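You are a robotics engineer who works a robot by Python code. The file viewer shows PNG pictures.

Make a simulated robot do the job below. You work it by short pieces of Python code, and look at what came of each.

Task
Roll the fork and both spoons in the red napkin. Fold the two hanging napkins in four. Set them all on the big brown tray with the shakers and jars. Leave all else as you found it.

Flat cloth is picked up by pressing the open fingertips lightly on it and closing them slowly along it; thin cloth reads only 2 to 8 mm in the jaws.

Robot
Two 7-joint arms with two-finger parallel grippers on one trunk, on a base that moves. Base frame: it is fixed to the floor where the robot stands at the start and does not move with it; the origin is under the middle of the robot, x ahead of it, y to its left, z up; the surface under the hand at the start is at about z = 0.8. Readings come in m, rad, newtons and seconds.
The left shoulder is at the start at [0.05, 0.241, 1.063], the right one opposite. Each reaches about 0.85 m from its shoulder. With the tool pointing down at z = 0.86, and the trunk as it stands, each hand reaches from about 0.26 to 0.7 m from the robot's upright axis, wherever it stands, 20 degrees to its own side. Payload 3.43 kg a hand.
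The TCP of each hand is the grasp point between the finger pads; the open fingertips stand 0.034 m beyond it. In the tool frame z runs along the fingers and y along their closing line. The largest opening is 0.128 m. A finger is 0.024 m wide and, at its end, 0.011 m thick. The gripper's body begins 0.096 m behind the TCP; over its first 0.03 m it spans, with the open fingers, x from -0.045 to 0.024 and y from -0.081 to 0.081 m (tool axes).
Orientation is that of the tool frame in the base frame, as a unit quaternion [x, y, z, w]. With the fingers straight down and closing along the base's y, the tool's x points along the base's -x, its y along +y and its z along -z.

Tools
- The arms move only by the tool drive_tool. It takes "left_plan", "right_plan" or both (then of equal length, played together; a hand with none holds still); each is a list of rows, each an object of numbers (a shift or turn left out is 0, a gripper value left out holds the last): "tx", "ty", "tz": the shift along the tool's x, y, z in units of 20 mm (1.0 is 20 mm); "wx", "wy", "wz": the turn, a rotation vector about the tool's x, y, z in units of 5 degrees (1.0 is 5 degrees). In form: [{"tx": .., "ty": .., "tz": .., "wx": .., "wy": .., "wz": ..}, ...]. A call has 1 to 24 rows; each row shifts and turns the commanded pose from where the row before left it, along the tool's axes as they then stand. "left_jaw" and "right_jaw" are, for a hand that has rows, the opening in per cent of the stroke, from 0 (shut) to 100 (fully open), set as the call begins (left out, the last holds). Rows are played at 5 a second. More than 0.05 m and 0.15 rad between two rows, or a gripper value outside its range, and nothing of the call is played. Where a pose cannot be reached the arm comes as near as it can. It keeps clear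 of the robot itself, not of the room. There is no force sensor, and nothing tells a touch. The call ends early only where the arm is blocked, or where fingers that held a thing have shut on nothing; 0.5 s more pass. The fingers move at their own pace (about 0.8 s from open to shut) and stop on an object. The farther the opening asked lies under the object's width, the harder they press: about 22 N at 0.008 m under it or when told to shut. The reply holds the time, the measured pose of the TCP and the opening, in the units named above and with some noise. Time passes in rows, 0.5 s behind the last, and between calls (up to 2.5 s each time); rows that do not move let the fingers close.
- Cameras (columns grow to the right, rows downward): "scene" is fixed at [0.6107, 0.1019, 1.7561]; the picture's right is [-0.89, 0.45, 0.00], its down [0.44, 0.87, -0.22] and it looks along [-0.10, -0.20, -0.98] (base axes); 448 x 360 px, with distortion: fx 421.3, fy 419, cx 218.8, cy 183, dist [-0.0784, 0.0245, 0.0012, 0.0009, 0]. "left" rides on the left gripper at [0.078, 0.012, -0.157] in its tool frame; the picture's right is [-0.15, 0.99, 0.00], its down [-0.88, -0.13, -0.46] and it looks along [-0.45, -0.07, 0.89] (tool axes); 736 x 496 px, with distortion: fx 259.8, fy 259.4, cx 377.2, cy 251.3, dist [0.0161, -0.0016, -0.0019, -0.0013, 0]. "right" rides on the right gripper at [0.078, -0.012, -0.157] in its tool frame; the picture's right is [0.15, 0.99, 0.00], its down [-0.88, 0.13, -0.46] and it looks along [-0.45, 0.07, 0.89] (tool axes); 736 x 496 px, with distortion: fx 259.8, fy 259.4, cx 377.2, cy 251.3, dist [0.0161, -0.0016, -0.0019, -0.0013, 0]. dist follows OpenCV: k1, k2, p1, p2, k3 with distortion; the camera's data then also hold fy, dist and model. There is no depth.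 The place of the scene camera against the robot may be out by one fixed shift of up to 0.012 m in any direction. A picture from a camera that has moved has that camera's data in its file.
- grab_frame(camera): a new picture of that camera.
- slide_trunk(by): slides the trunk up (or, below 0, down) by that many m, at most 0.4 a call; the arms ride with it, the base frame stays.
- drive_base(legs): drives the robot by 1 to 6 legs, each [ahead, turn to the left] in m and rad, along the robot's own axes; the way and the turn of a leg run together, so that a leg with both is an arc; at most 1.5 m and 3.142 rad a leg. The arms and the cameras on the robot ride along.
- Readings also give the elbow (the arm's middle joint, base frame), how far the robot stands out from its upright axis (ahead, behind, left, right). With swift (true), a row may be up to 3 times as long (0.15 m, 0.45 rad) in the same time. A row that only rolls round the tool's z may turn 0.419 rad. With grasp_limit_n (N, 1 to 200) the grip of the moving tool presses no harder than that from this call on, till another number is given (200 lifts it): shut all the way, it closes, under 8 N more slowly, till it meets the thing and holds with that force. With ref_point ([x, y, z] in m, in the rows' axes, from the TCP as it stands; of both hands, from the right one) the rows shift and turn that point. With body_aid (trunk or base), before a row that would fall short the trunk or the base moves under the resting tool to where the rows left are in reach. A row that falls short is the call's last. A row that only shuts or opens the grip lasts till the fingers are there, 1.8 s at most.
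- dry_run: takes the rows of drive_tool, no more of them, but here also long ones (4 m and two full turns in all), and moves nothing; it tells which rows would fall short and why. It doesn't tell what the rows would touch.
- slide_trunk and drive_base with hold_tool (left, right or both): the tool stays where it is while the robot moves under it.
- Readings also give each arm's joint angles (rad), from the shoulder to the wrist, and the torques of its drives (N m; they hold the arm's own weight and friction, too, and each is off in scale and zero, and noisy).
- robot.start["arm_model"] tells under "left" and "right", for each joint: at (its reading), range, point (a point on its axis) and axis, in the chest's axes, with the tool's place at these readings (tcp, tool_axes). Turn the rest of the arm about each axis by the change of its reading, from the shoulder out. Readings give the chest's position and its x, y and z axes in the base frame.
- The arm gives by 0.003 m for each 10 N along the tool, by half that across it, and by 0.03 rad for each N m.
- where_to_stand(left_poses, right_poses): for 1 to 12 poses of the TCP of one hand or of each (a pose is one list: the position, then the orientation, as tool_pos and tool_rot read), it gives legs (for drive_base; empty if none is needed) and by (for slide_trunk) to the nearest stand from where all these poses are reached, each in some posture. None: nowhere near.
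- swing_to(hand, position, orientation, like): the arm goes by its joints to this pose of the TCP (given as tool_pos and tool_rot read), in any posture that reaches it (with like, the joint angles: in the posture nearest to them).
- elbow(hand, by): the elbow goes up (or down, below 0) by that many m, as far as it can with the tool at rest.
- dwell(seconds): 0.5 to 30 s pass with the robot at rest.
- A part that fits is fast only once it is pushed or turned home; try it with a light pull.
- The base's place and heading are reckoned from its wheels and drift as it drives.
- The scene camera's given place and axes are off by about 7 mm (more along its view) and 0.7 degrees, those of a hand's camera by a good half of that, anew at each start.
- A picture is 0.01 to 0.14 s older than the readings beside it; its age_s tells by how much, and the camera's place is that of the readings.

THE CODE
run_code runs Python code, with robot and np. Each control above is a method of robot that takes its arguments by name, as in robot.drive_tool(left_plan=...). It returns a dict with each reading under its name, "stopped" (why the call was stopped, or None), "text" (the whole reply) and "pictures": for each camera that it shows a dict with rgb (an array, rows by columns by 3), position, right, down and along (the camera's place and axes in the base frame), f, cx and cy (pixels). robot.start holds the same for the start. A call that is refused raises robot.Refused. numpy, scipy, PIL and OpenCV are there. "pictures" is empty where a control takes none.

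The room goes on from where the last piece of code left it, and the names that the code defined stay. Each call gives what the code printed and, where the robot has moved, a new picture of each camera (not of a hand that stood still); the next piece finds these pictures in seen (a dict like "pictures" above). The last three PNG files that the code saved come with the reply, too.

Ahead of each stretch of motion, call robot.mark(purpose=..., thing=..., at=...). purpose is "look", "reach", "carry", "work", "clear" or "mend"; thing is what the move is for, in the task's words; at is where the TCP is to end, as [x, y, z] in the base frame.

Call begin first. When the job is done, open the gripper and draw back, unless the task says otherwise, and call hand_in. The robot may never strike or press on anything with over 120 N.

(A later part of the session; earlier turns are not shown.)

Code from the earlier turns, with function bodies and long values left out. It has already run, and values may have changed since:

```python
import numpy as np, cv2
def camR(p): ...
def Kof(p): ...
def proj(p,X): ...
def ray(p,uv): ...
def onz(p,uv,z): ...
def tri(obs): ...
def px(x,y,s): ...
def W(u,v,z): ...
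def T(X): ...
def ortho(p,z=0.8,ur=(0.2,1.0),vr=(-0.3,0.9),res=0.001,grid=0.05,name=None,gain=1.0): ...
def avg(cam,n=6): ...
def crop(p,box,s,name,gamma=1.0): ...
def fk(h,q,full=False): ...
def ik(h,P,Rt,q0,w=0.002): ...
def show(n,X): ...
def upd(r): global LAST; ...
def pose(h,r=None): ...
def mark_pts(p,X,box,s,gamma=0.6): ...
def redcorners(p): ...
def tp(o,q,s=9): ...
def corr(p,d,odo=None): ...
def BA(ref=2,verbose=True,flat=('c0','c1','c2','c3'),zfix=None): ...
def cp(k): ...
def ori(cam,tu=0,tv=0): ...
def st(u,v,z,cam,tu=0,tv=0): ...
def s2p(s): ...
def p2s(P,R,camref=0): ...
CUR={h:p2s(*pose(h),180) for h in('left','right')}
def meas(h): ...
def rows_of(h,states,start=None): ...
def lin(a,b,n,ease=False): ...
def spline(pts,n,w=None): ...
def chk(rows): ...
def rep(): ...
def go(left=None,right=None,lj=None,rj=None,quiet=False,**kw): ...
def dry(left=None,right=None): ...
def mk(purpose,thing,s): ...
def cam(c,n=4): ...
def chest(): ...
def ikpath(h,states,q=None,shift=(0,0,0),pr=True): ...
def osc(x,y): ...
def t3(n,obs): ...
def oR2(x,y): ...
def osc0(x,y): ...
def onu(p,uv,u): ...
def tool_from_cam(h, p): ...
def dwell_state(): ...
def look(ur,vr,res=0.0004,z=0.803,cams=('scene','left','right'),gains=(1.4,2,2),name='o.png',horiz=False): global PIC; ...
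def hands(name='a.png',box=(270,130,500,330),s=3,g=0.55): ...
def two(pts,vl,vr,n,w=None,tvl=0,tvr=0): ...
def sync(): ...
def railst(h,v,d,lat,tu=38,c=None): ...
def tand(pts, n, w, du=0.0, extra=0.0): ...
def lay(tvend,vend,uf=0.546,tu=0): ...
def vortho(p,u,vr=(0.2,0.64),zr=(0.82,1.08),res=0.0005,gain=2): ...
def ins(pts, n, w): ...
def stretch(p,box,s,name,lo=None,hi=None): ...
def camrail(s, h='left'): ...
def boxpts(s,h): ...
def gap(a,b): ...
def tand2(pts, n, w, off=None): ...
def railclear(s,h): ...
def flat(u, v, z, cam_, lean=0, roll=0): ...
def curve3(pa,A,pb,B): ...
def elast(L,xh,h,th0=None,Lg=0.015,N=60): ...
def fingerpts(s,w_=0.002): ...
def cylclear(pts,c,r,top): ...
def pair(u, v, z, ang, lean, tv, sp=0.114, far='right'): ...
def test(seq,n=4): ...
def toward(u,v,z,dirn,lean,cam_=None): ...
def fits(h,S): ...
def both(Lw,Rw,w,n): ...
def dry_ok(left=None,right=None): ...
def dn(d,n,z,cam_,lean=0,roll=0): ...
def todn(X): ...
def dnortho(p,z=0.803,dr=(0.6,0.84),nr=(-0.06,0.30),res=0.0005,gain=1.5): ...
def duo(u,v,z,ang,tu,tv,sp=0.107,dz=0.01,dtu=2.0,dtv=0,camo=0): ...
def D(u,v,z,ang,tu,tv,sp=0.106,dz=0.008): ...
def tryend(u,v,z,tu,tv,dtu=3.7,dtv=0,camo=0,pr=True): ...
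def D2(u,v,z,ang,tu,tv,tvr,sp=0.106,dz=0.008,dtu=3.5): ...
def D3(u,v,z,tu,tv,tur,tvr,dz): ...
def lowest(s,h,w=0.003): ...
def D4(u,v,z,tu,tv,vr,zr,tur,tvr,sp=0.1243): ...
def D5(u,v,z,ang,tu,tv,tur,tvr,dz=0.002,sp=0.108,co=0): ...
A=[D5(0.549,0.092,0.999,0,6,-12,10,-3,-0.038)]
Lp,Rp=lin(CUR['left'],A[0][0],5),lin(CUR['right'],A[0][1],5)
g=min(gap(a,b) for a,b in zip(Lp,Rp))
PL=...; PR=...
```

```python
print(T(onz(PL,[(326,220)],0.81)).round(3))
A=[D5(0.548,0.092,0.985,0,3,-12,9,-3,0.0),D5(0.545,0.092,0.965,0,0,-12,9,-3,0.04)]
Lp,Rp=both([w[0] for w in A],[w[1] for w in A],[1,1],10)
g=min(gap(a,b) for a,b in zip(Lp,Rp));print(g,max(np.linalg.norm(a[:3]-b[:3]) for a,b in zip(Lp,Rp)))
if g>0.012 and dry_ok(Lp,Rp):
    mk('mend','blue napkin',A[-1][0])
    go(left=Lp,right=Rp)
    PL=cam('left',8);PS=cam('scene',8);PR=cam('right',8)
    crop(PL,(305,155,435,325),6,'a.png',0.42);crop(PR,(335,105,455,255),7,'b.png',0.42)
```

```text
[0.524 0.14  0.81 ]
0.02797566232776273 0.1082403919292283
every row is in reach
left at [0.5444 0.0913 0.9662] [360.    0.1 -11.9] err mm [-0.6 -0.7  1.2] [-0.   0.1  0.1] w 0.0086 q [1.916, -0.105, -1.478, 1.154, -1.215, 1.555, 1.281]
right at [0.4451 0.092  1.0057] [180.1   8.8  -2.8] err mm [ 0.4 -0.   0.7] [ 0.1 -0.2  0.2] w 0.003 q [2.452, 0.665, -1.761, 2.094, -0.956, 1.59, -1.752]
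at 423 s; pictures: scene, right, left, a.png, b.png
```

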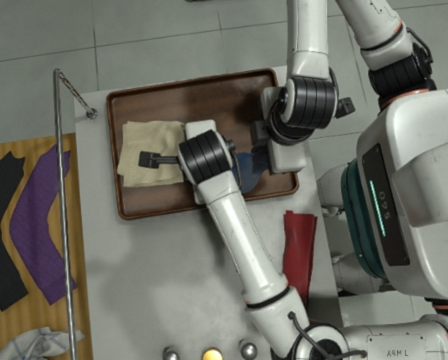

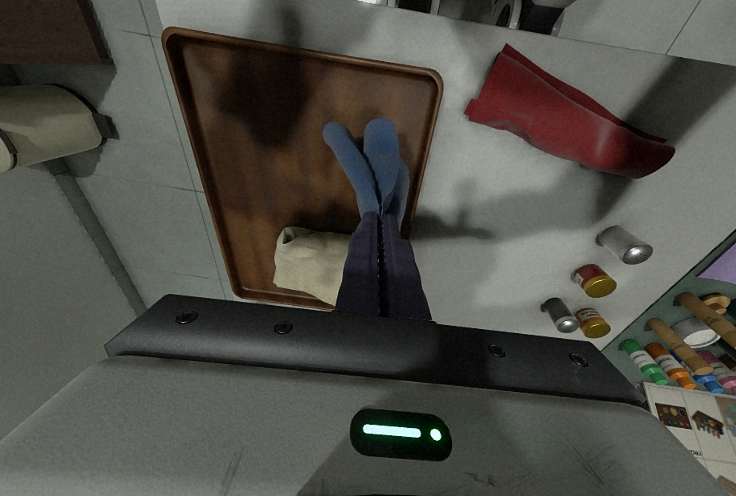

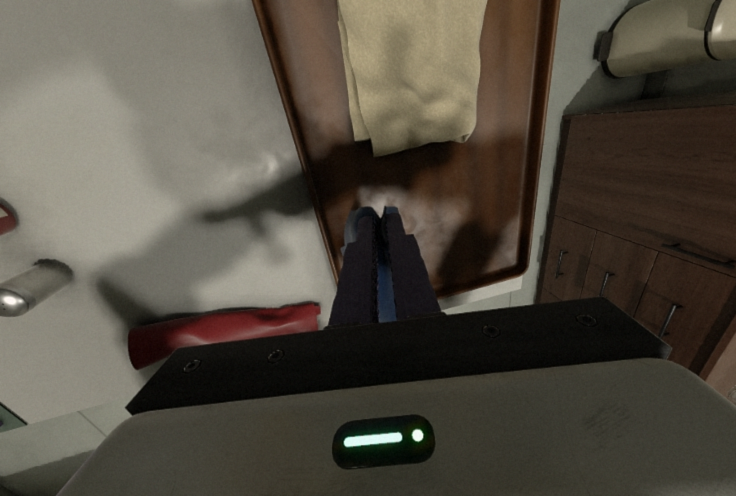

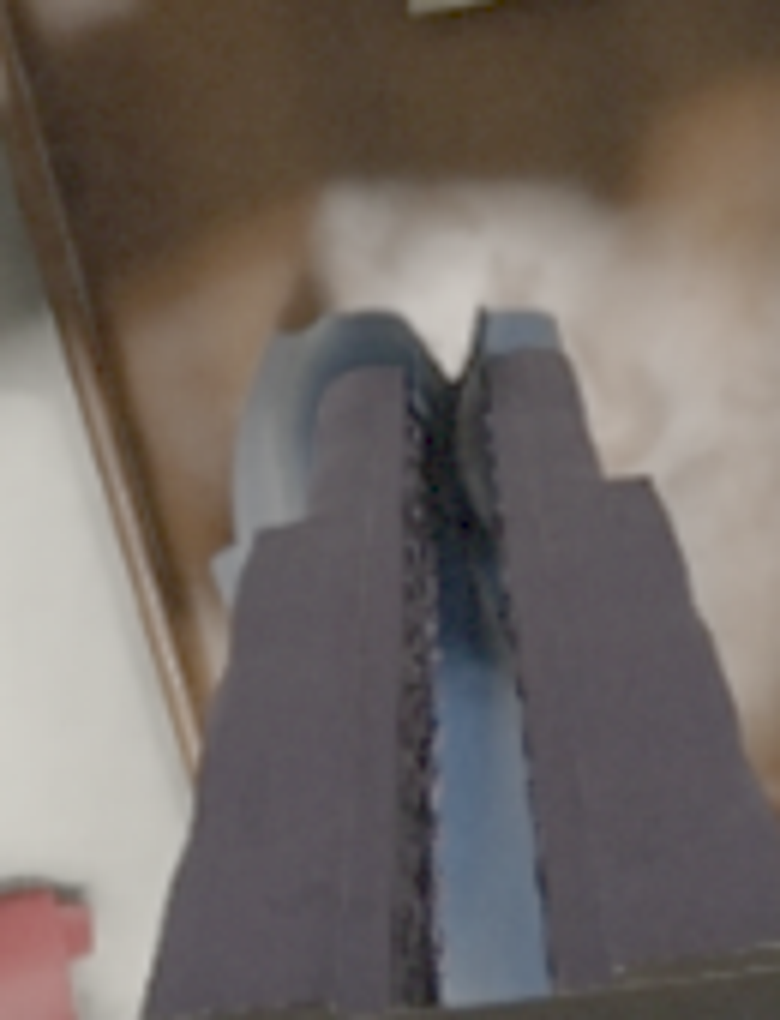

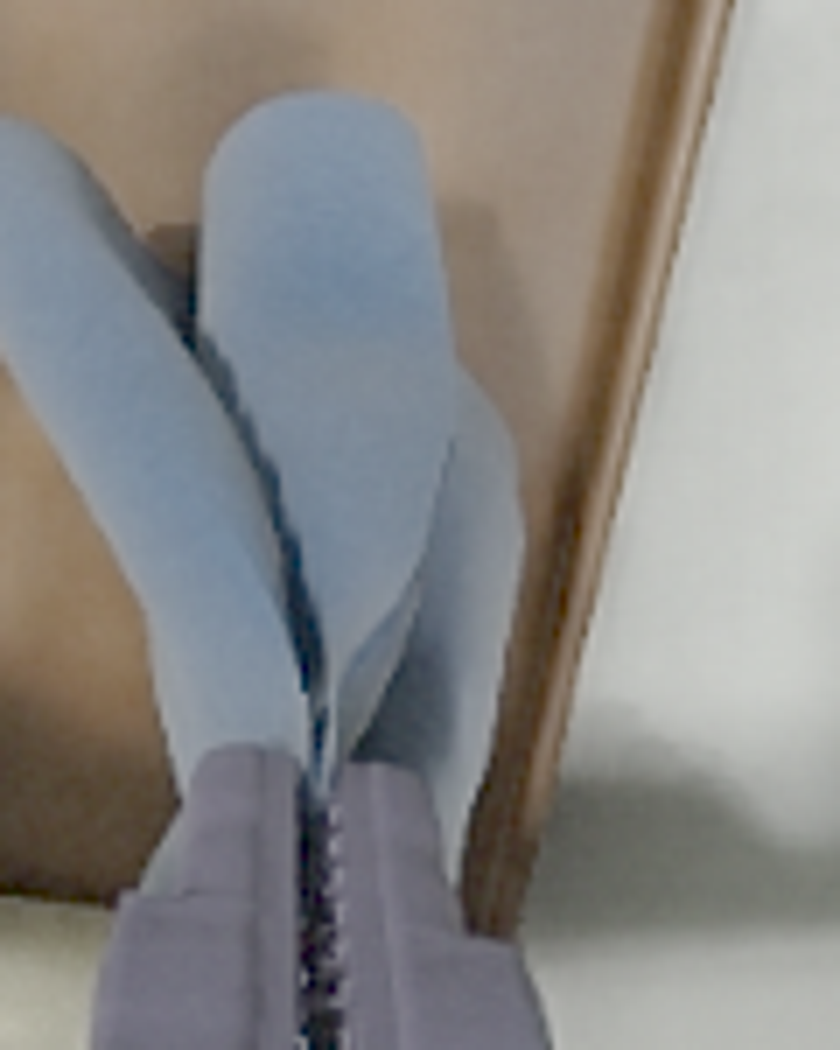

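```python
Lb=st(0.595,0.095,0.955,360,-22,-24)
for cand in[Lb,st(0.52,0.09,0.92,360,-30,-22),st(0.52,0.09,0.92,360,-25,-15),st(0.50,0.09,0.91,360,-35,-25)]:
    Lp=spline([CUR['left'],Lb,cand] if cand is not Lb else [CUR['left'],Lb],12,[1,1] if cand is not Lb else [1])
    print(cand,round(min(gap(s,CUR['right']) for s in Lp),3),round(min(railclear(s,'left') for s in Lp),3),robot.dry_run(left_plan=rows_of('left',Lp))['text'][:160])
```

```text
[  0.595   0.095   0.955 360.    -22.    -24.   ] 0.042 0.057 every row is in reach
[  0.52   0.09   0.92 360.   -30.   -22.  ] 0.063 0.051 left hand would fall short: row 7 (row 7: the arm would meet the robot's body; short by 0.003 m and 0.035 rad; another posture of the arm reaches the last pose;
[  0.52   0.09   0.92 360.   -25.   -15.  ] 0.064 0.055 left hand would fall short: row 7 (row 7: the arm would meet the robot's body; short by 0.004 m and 0.017 rad; another posture of the arm reaches the last pose;
[  0.5    0.09   0.91 360.   -35.   -25.  ] 0.063 0.049 left hand would fall short: row 7 (row 7: the arm would meet the robot's body; short by 0.005 m and 0.052 rad; another posture of the arm reaches the last pose;
at 423 s; pictures: scene
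```

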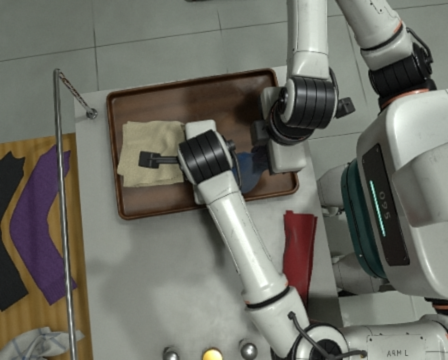

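```python
for Lb in[st(0.575,0.095,0.955,360,-16,-24),st(0.57,0.095,0.955,360,-20,-28),st(0.565,0.095,0.96,360,-15,-20)]:
  for cand in[st(0.51,0.09,0.92,360,-28,-24),st(0.50,0.09,0.91,360,-33,-25)]:
    Lp=spline([CUR['left'],Lb,cand],12,[1,1])
    print(Lb,cand,round(min(gap(s,CUR['right']) for s in Lp),3),round(min(railclear(s,'left') for s in Lp),3),robot.dry_run(left_plan=rows_of('left',Lp))['text'][:90])
```

```text
[  0.575   0.095   0.955 360.    -16.    -24.   ] [  0.51   0.09   0.92 360.   -28.   -24.  ] 0.053 0.085 every row is in reach
[  0.575   0.095   0.955 360.    -16.    -24.   ] [  0.5    0.09   0.91 360.   -33.   -25.  ] 0.052 0.08 every row is in reach
[  0.57    0.095   0.955 360.    -20.    -28.   ] [  0.51   0.09   0.92 360.   -28.   -24.  ] 0.055 0.079 every row is in reach
[  0.57    0.095   0.955 360.    -20.    -28.   ] [  0.5    0.09   0.91 360.   -33.   -25.  ] 0.054 0.075 every row is in reach
[  0.565   0.095   0.96  360.    -15.    -20.   ] [  0.51   0.09   0.92 360.   -28.   -24.  ] 0.048 0.097 every row is in reach
[  0.565   0.095   0.96  360.    -15.    -20.   ] [  0.5    0.09   0.91 360.   -33.   -25.  ] 0.047 0.088 every row is in reach
at 423 s; pictures: scene
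```

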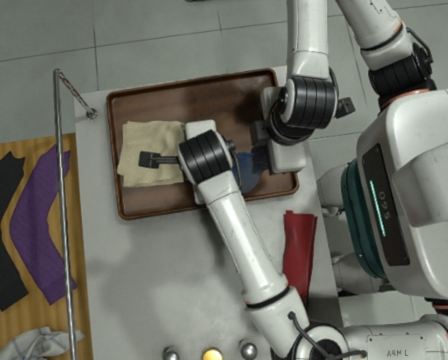

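```python
F1=st(0.533,0.092,0.942,360,-14,-17);F2=st(0.516,0.092,0.924,360,-27,-22)
Lp,_=both([F1,F2],None,[1,1],9)
print(max(np.linalg.norm(s[:3]-CUR['right'][:3]) for s in Lp))
if dry_ok(Lp):
    mk('mend','blue napkin',F2)
    go(left=Lp,quiet=True)
    PL0=cam('left',6);crop(PL0,(270,110,500,340),4,'c.png',0.42)
    go(left=[F2,F2],lj=42)
    PL=cam('left',8);PS=cam('scene',8);PR=cam('right',8)
    crop(PL,(270,110,500,340),4,'a.png',0.42);crop(PR,(305,105,465,325),4,'b.png',0.42)
```

```text
0.10850447256420176
every row is in reach
left at [0.5155 0.0913 0.9251] [359.9 -27.  -22. ] err mm [-0.5 -0.7  1.1] [-0.1  0.   0. ] w 0.0415 q [1.662, -0.07, -1.41, 0.976, -0.993, 1.62, 1.183]
right at [0.4451 0.092  1.0057] [180.    8.8  -2.9] err mm [ 0.4 -0.   0.7] [-0.  -0.2  0.1] w 0.003 q [2.452, 0.665, -1.761, 2.094, -0.956, 1.59, -1.752]
at 428 s; pictures: scene, left, c.png, a.png, b.png
```

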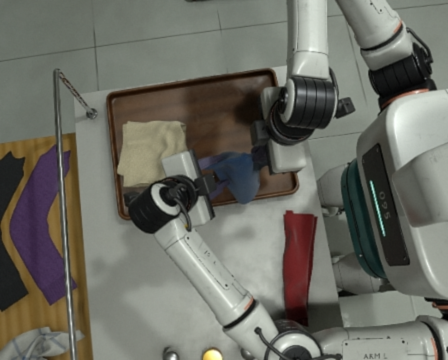

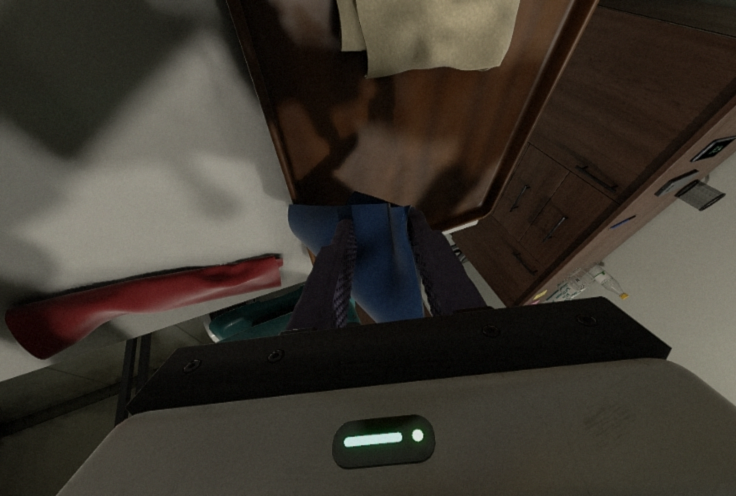

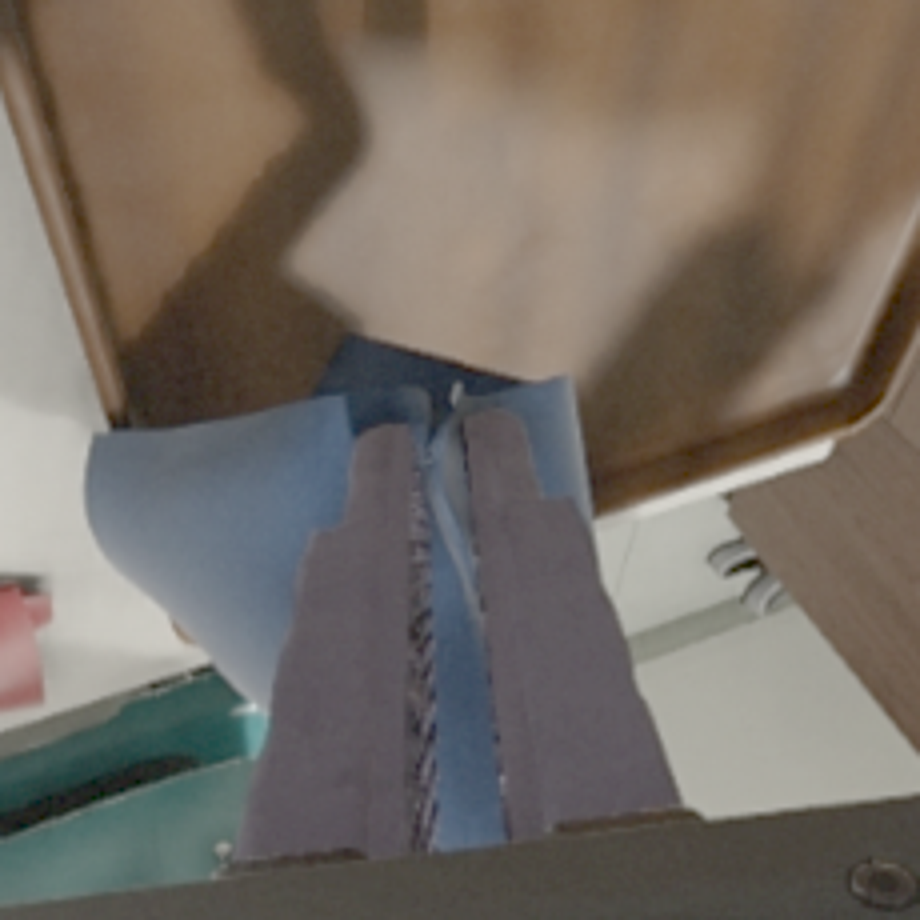

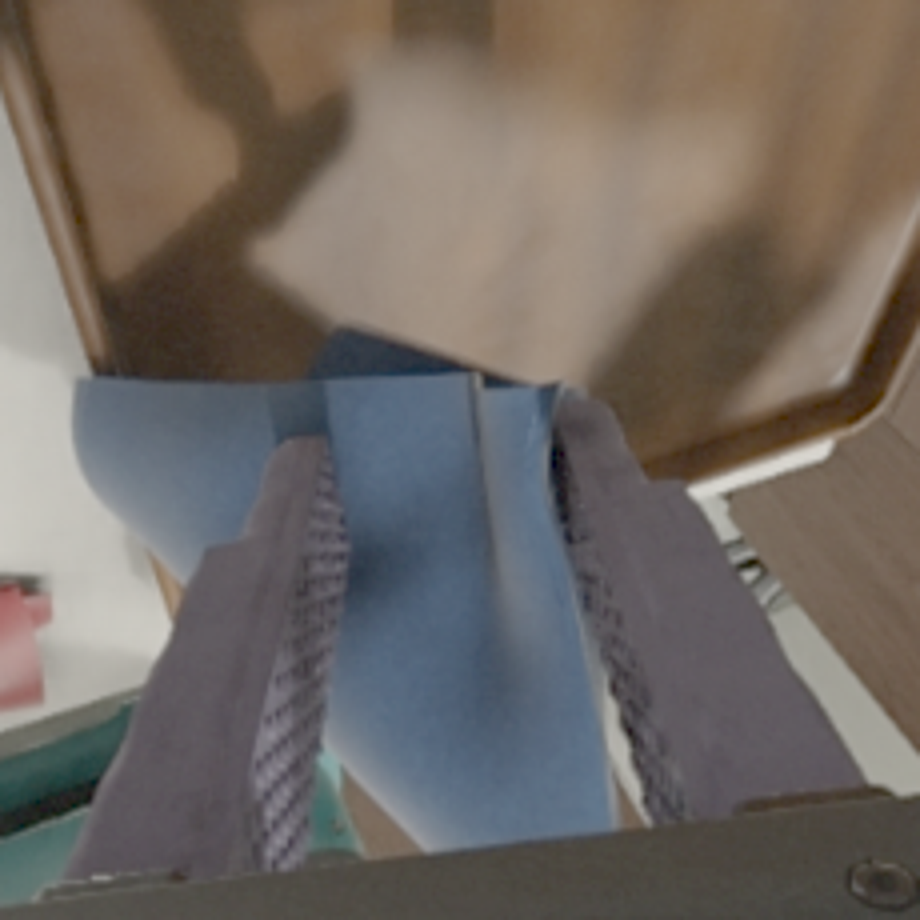

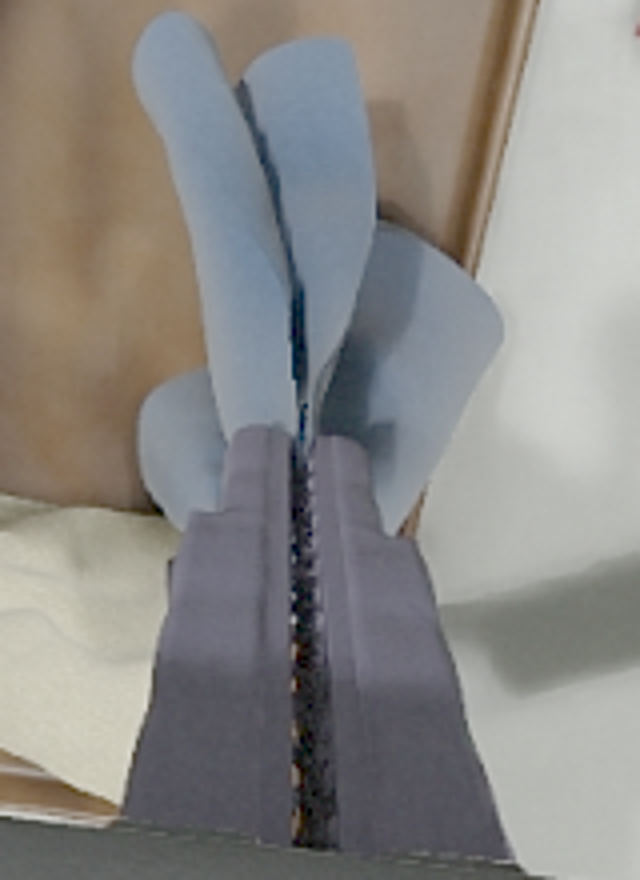

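```python
crop(PS,(180,130,300,220),10,'c.png',0.6)
crop(PL,(270,170,460,340),6,'a.png',0.36)
for nm,px in dict(lobeL=(290,205),crease=(389,203),lobeR=(410,207),dark=(355,192)).items():
    print(nm,[T(onz(PL,[px],z)).round(3) for z in(0.81,0.85,0.88,0.91)])
for nm,px in dict(lobeL=(431,186),lobeR=(340,212),nearL=(385,114),nearR=(348,108),darkR=(402,158)).items():
    print('R',nm,[T(onz(PR,[px],z)).round(3) for z in(0.81,0.85,0.88,0.91)])
```

```text
lobeL [array([0.46, 0.15, 0.81]), array([0.494, 0.152, 0.85 ]), array([0.519, 0.153, 0.88 ]), array([0.544, 0.153, 0.91 ])]
crease [array([0.424, 0.025, 0.81 ]), array([0.463, 0.047, 0.85 ]), array([0.493, 0.063, 0.88 ]), array([0.523, 0.08 , 0.91 ])]
lobeR [array([ 0.404, -0.011,  0.81 ]), array([0.447, 0.017, 0.85 ]), array([0.48 , 0.038, 0.88 ]), array([0.512, 0.059, 0.91 ])]
dark [array([0.456, 0.073, 0.81 ]), array([0.491, 0.087, 0.85 ]), array([0.516, 0.098, 0.88 ]), array([0.542, 0.108, 0.91 ])]
R lobeL [array([0.475, 0.163, 0.81 ]), array([0.46 , 0.155, 0.85 ]), array([0.45 , 0.149, 0.88 ]), array([0.439, 0.143, 0.91 ])]
R lobeR [array([0.541, 0.033, 0.81 ]), array([0.52 , 0.039, 0.85 ]), array([0.504, 0.043, 0.88 ]), array([0.488, 0.048, 0.91 ])]
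R nearL [array([0.393, 0.081, 0.81 ]), array([0.387, 0.082, 0.85 ]), array([0.383, 0.083, 0.88 ]), array([0.379, 0.083, 0.91 ])]
R nearR [array([0.393, 0.034, 0.81 ]), array([0.388, 0.04 , 0.85 ]), array([0.384, 0.044, 0.88 ]), array([0.38 , 0.049, 0.91 ])]
R darkR [array([0.442, 0.113, 0.81 ]), array([0.432, 0.111, 0.85 ]), array([0.424, 0.109, 0.88 ]), array([0.416, 0.107, 0.91 ])]
at 428 s; pictures: c.png, a.png
```

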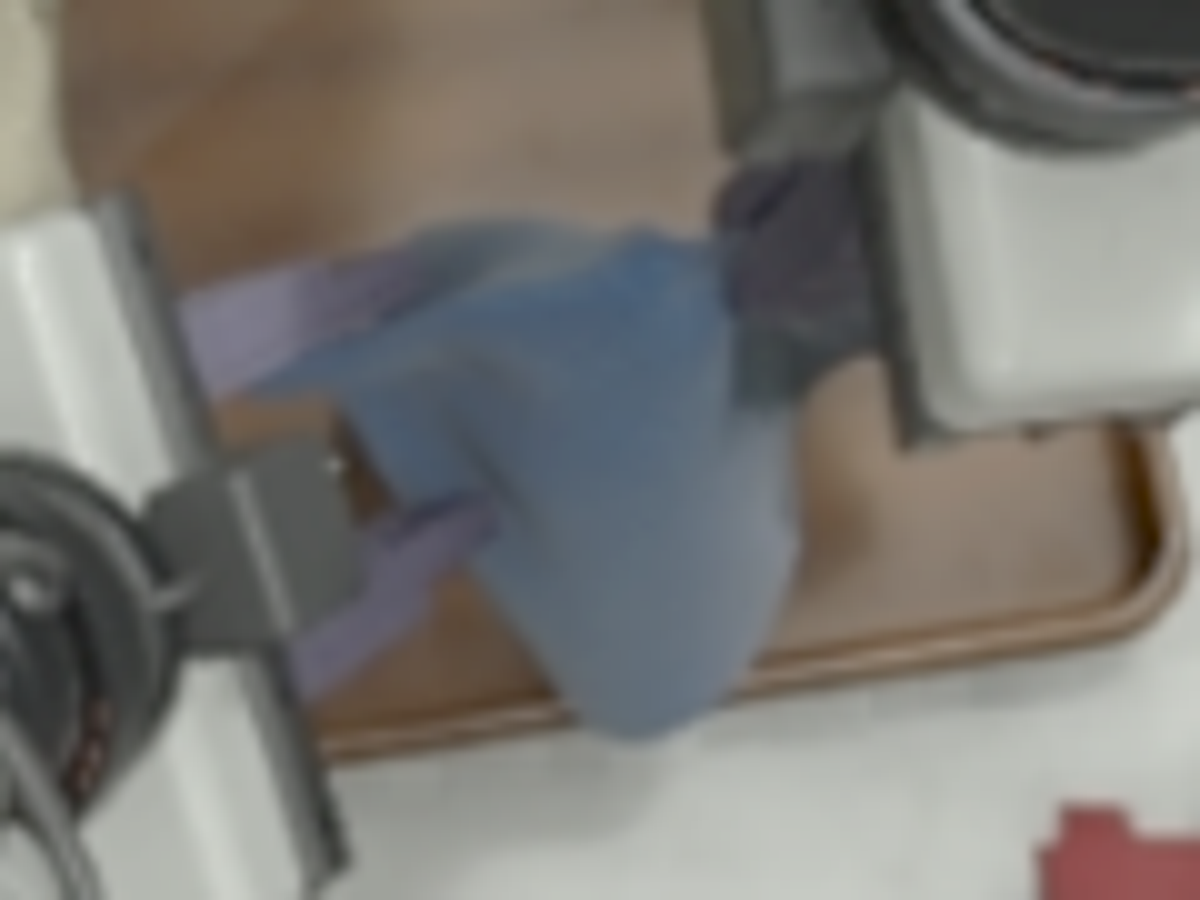

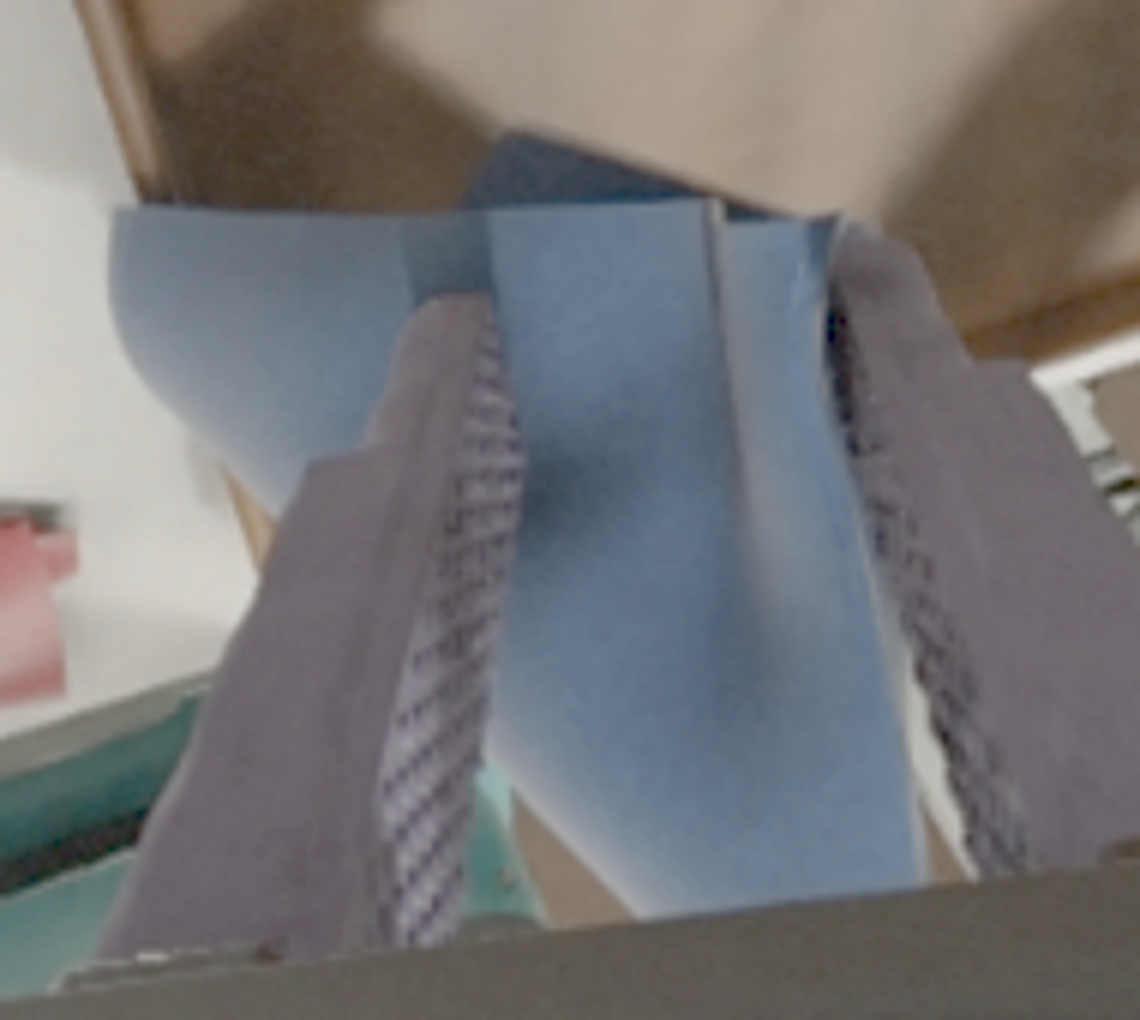

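```python
def tt(obs):
    X,e=tri(obs);return T(X).round(4),e
print('ridge tip',tt([(PL,(389,203.5)),(PS,(205,169))]))
print('lobeL',tt([(PL,(289,207)),(PS,(243.5,204))]),tt([(PR,(431,186)),(PS,(243.5,204))]))
print('fingers',[np.round(proj(PS,W(*p)[None] if False else np.array([W(*p)])),1) for p in[(0.516,0.092+0.024,0.914),(0.516,0.092-0.024,0.934),(0.445,0.092,1.005)]])
for z in(0.90,0.92,0.94,0.96): print(z,T(onz(PS,[(205,169)],z)).round(3),T(onz(PL,[(389,203.5)],z)).round(3))
```

```text
ridge tip (array([0.5451, 0.0902, 0.9329]), [0.0024, 0.0024])
lobeL (array([0.4704, 0.1533, 0.8243]), [0.0008, 0.0008]) (array([0.4693, 0.1571, 0.83  ]), [0.0027, 0.0027])
fingers [array([[221.3, 182.2]]), array([[218. , 157.7]]), array([[256.7, 154.4]])]
0.9 [0.546 0.079 0.9  ] [0.512 0.074 0.9  ]
0.92 [0.546 0.085 0.92 ] [0.532 0.086 0.92 ]
0.94 [0.546 0.09  0.94 ] [0.552 0.097 0.94 ]
0.96 [0.546 0.095 0.96 ] [0.572 0.108 0.96 ]
at 428 s; pictures: none, as the robot has not moved
```

```python
F3=st(0.5135,0.0905,0.9205,360,-27,-19)
if dry_ok([F3]):
    go(left=[F3,F3],lj=0,grasp_limit_n=200)
    PL=cam('left',8);PS=cam('scene',8);PR=cam('right',8)
    crop(PL,(270,150,470,340),5,'a.png',0.38);crop(PS,(180,130,300,220),8,'c.png',0.6)
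```

```text
every row is in reach
left at [0.5134 0.0902 0.9216] [360.  -27.  -18.8] err mm [-0.1 -0.3  1.1] [0.  0.  0.2] w 0.0116 q [1.677, -0.122, -1.428, 0.909, -0.998, 1.667, 1.171]
right at [0.4451 0.092  1.0056] [180.    8.8  -2.9] err mm [ 0.4 -0.   0.6] [-0.  -0.2  0.1] w 0.003 q [2.452, 0.665, -1.761, 2.094, -0.956, 1.59, -1.752]
at 430 s; pictures: scene, left, a.png, c.png
```

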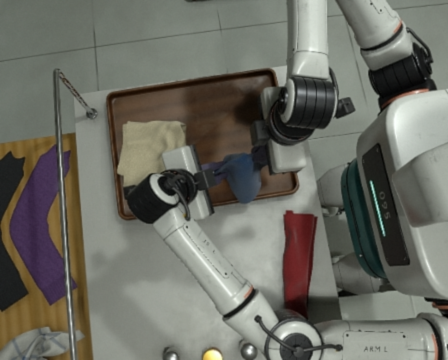

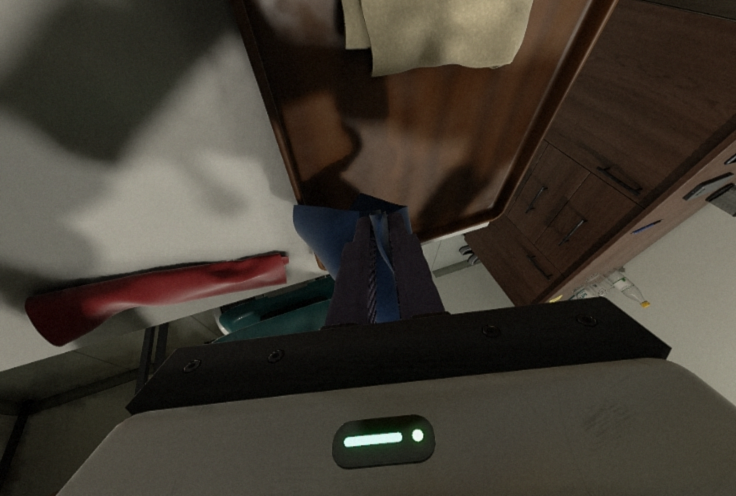

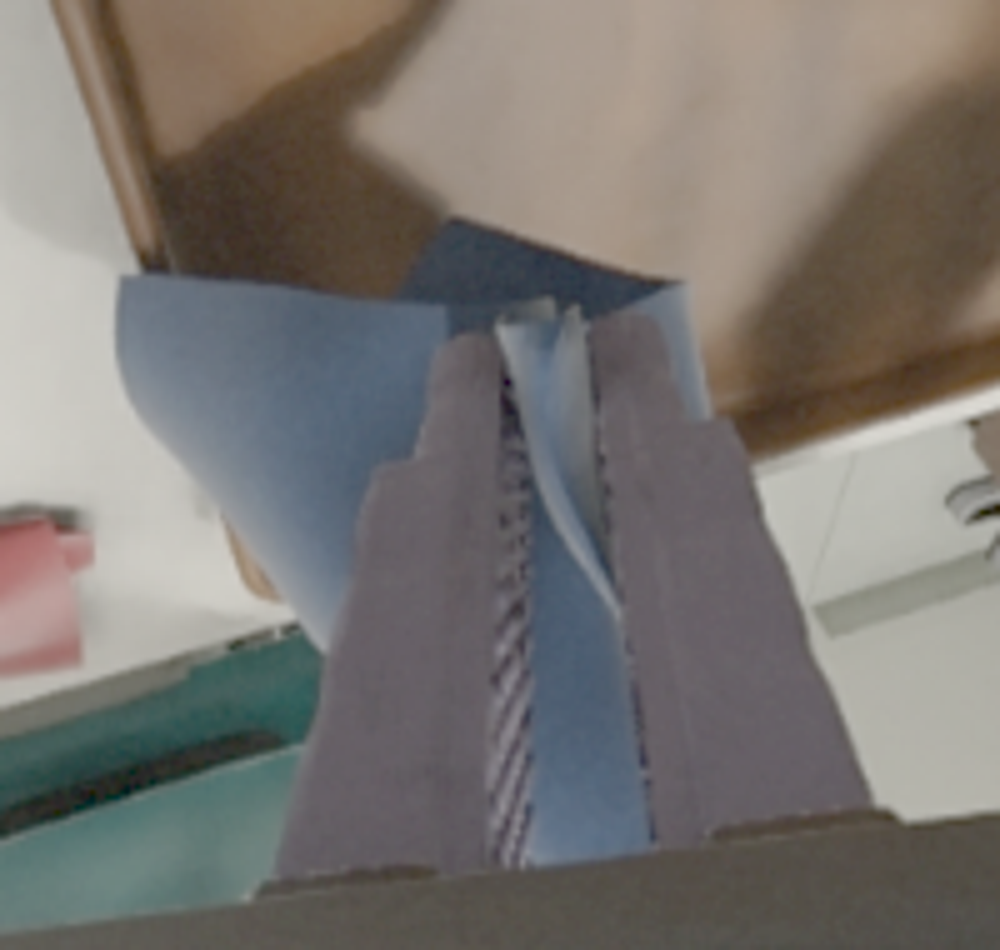

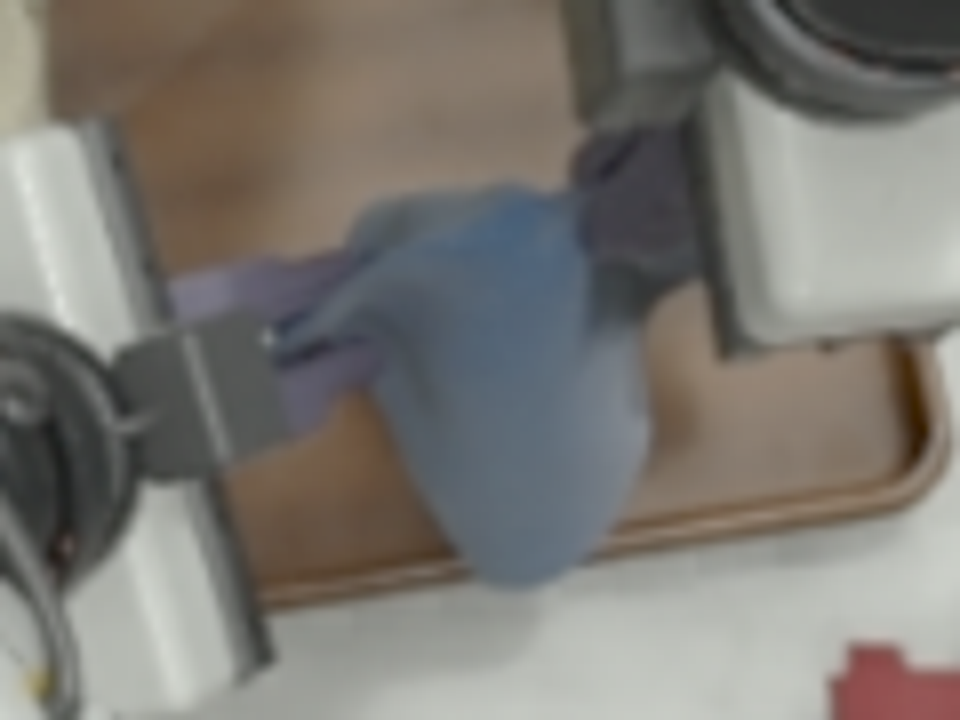

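```python
N=CUR['right'][:3]
def arcF(deg,tu,tv,r=0.108,v=0.091): return st(N[0]+r*np.cos(np.radians(deg)),v,N[2]+r*np.sin(np.radians(deg)),360,tu,tv)
Lp,_=both([arcF(-35,-16,-17),arcF(-14,-3,-14)],None,[1,1.2],9)
if dry_ok(Lp):
    go(left=Lp)
    PL=cam('left',8);PS=cam('scene',8);PR=cam('right',8)
    crop(PL,(305,155,435,325),6,'a.png',0.42);crop(PR,(315,105,455,255),6,'b.png',0.42);crop(PS,(180,130,300,220),8,'c.png',0.6)
```

```text
every row is in reach
left at [0.5492 0.0904 0.9801] [359.9  -3.  -13.6] err mm [-0.3 -0.6  1.2] [-0.1 -0.   0.4] w 0.0026 q [1.915, -0.117, -1.452, 1.059, -1.171, 1.593, 1.222]
right at [0.4452 0.0919 1.0056] [180.    8.8  -2.9] err mm [ 0.6 -0.1  0.6] [-0.  -0.2  0.1] w 0.003 q [2.452, 0.665, -1.761, 2.094, -0.956, 1.59, -1.752]
at 432 s; pictures: scene, left, a.png, b.png, c.png
```

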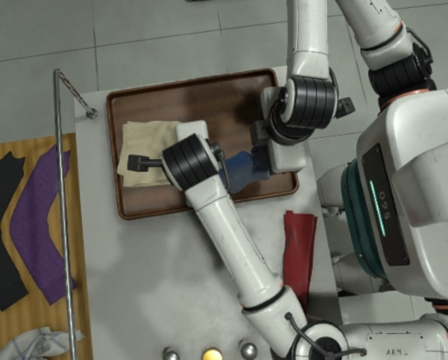

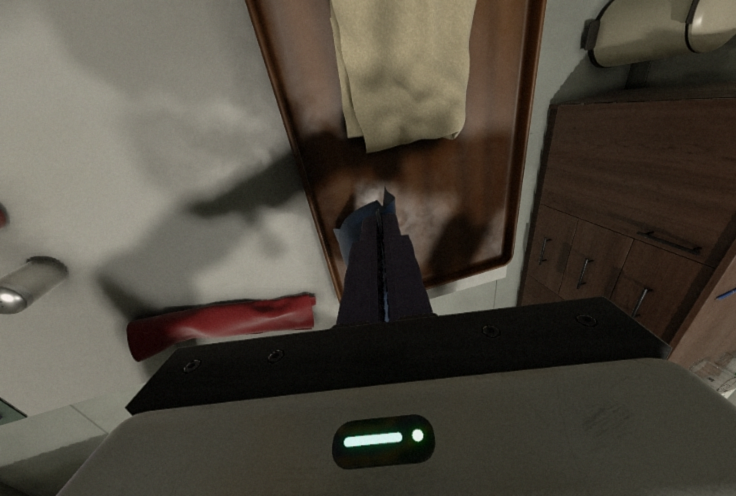

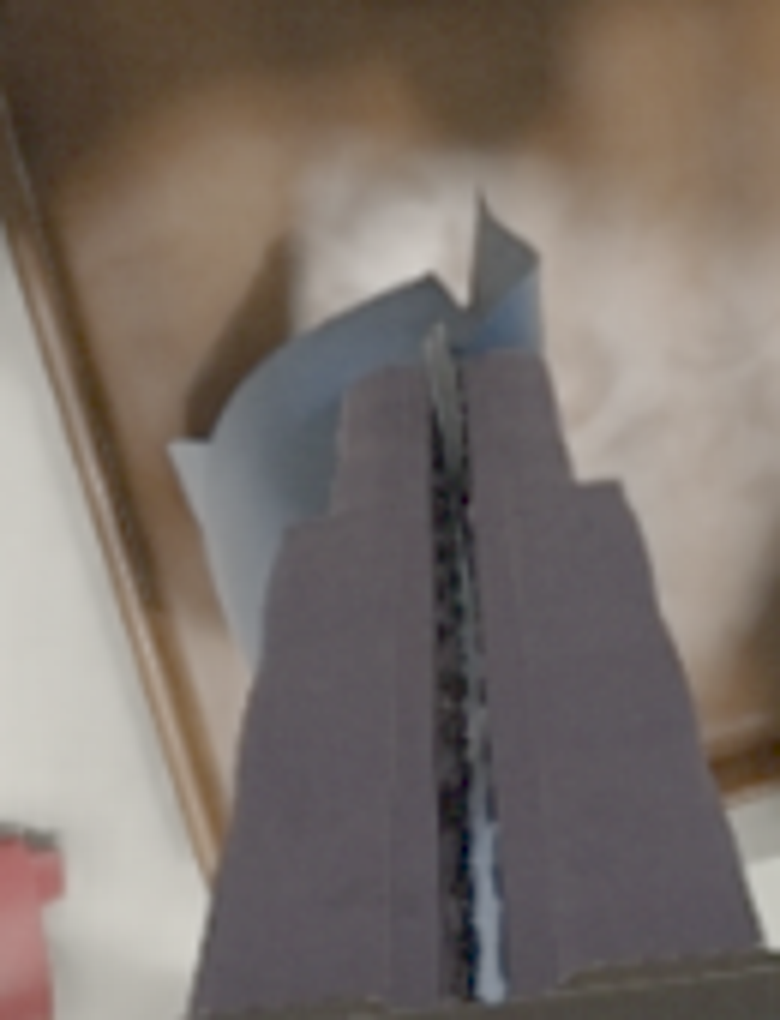

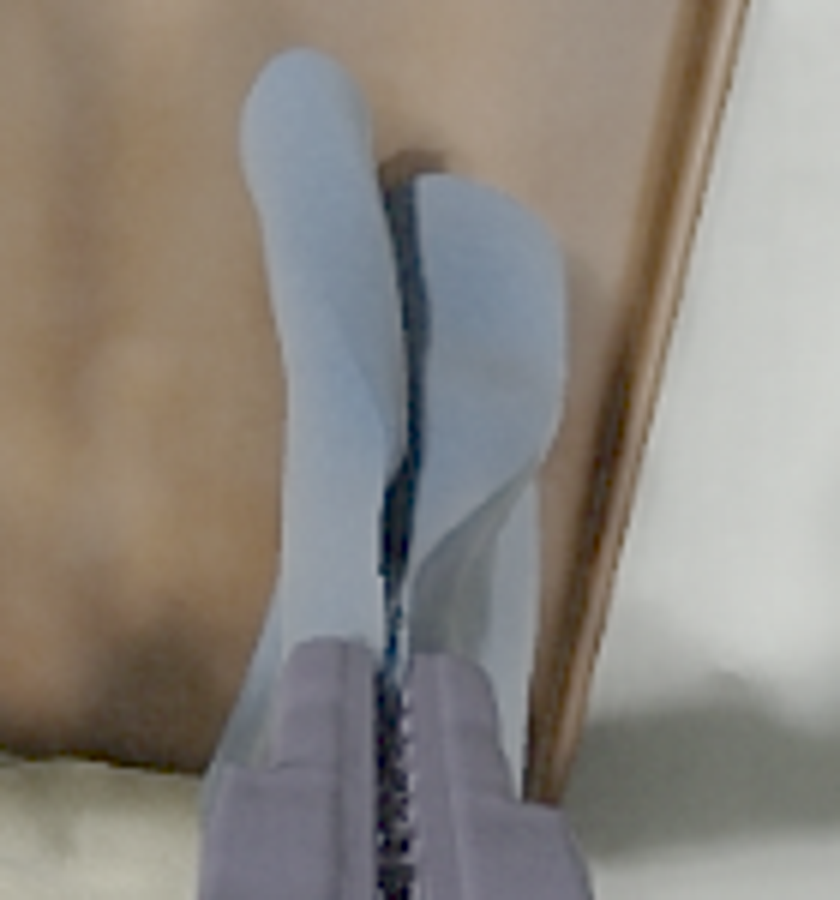

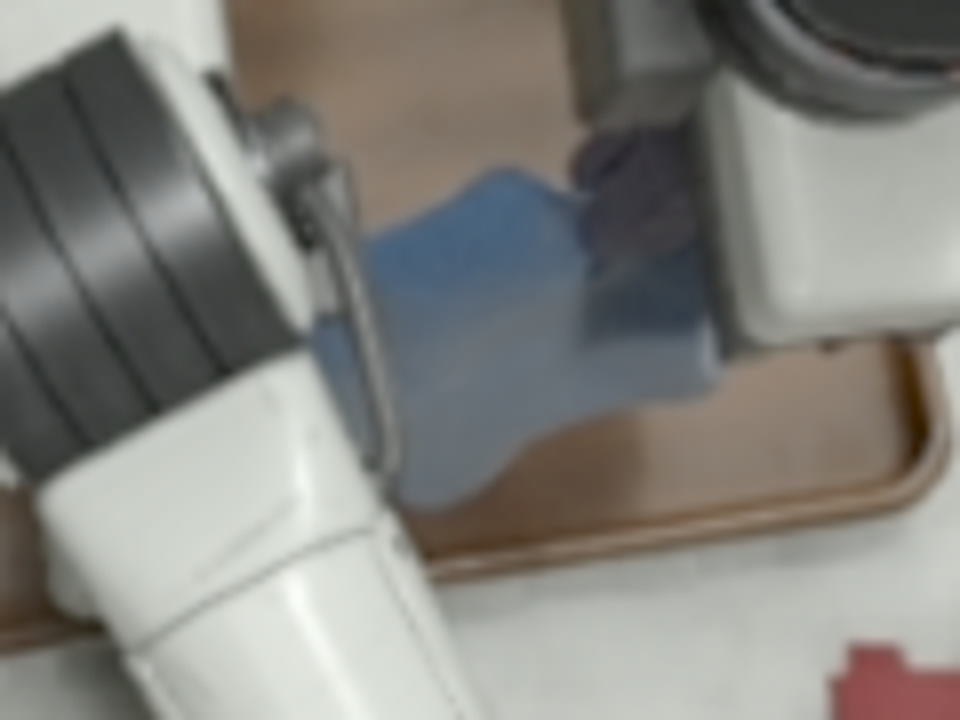

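```python
print([T(onz(PL,[px],z)).round(3) for px,z in(((333,229),0.83),((333,229),0.87),((385,187),0.84),((377,201),0.88))])
B=[D5(0.575,0.094,0.979,0,0,-16,9,-3,0.025),D5(0.592,0.095,0.974,0,2,-18,9,-3,0.023),D5(0.584,0.093,0.961,0,2,-17,8,-3,0.016),D5(0.563,0.088,0.948,0,2,-17,7,-3,0.005),D5(0.551,0.075,0.93,0,2,-18,6,-3,-0.002),D5(0.548,0.055,0.908,0,2.5,-20,6,-2,0.002),D5(0.548,0.018,0.868,0,3,-25,7,1,0.0),D5(0.548,-0.012,0.842,0,3,-29,7,4,-0.004)]
Lp,Rp=both([w[0] for w in B],[w[1] for w in B],[0.8,0.8,0.8,0.9,0.9,1,1.6,1.4],24)
g=min(gap(a,b) for a,b in zip(Lp,Rp));print(g)
if g>0.012 and dry_ok(Lp,Rp):
    mk('carry','blue napkin',B[-1][0])
    go(left=Lp,right=Rp)
    hands('h.png',box=(160,100,560,340),s=2,g=0.5)
    look((0.38,0.62),(-0.08,0.18),res=0.0005,z=0.808,horiz=True,gains=(1.8,2.4,2.8))
```

```text
[array([0.493, 0.126, 0.83 ]), array([0.509, 0.127, 0.87 ]), array([0.537, 0.05 , 0.84 ]), array([0.535, 0.071, 0.88 ])]
0.023583722060053974
every row is in reach
left at [ 0.548  -0.0122  0.8423] [360.1   3.1 -28.8] err mm [-0.  -0.2  0.3] [0.1 0.1 0.2] w 0.0026 q [1.628, -0.154, -1.592, 1.243, -1.447, 1.058, 1.34]
right at [ 0.4403 -0.0123  0.8382] [180.    6.7   3.8] err mm [ 0.2 -0.3  0.2] [ 0.  -0.3 -0.2] w 0.003 q [2.215, 1.227, -2.082, 2.435, -1.442, 1.377, -1.962]
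at 438 s; pictures: scene, right, left, h.png, o.png
```

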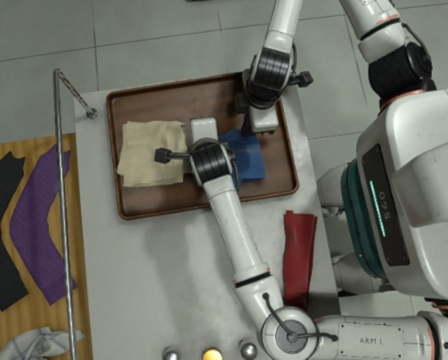

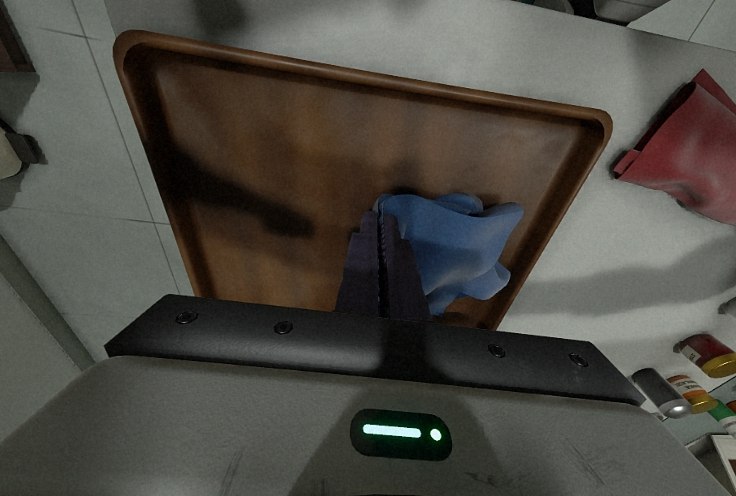

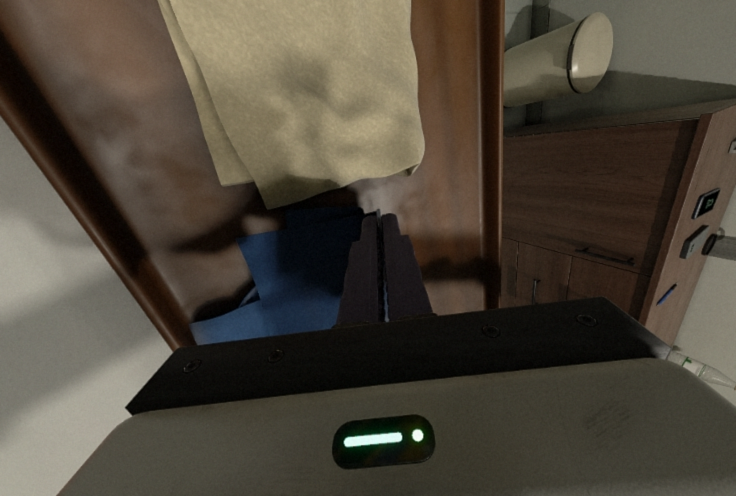

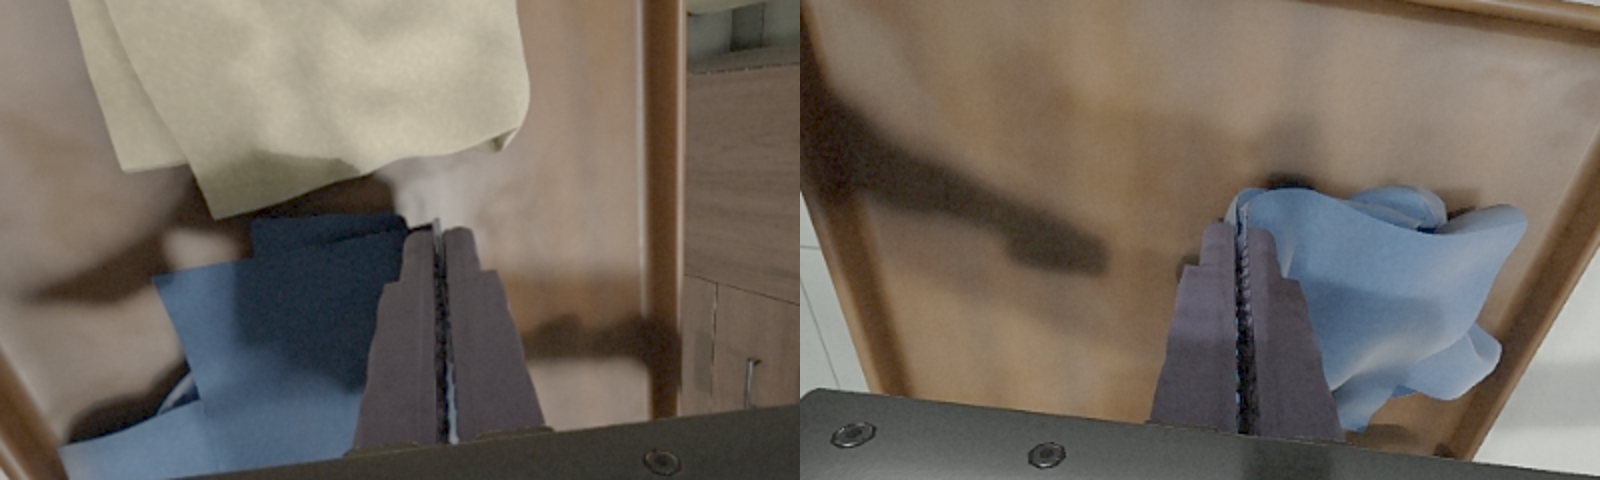

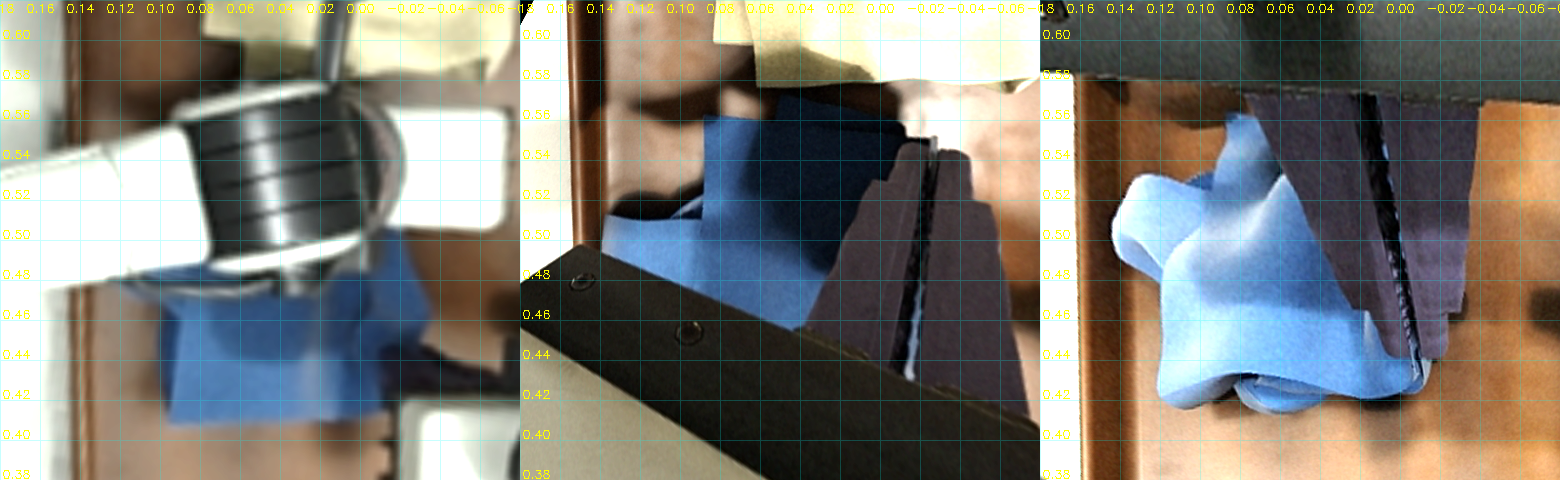

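```python
L0=CUR['left'].copy();R0=CUR['right'].copy()
Lw=[st(0.548,-0.016,0.868,360,3,-29),st(0.54,0.02,0.905,375,2,-26),st(0.48,0.075,0.915,420,0,-22),st(0.425,0.075,0.895,450,0,-20)]
Rw=[R0,st(0.44,-0.013,0.836,180,7,14),st(0.44,-0.015,0.835,176,6,30),st(0.44,-0.016,0.834,172,5,36)]
Lp,Rp=both(Lw,Rw,[0.8,1.1,1.5,1.2],18)
print(len(Lp),np.round([gap(a,b) for a,b in zip(Lp,Rp)],3))
print(dry_ok(Lp,Rp))
Lg=st(0.42,0.06,0.812,450,0,-20);print(gap(Lg,Rp[-1]),dry_ok(Lp[2::3]+[Lg],Rp[2::3]+[Rp[-1]]))
```

```text
19 [0.029 0.03  0.032 0.032 0.033 0.035 0.038 0.045 0.052 0.062 0.068 0.076 0.084 0.09  0.087 0.084 0.079 0.073 0.069]
every row is in reach
True
every row is in reach
0.05424234721196825 True
at 438 s; pictures: scene
```

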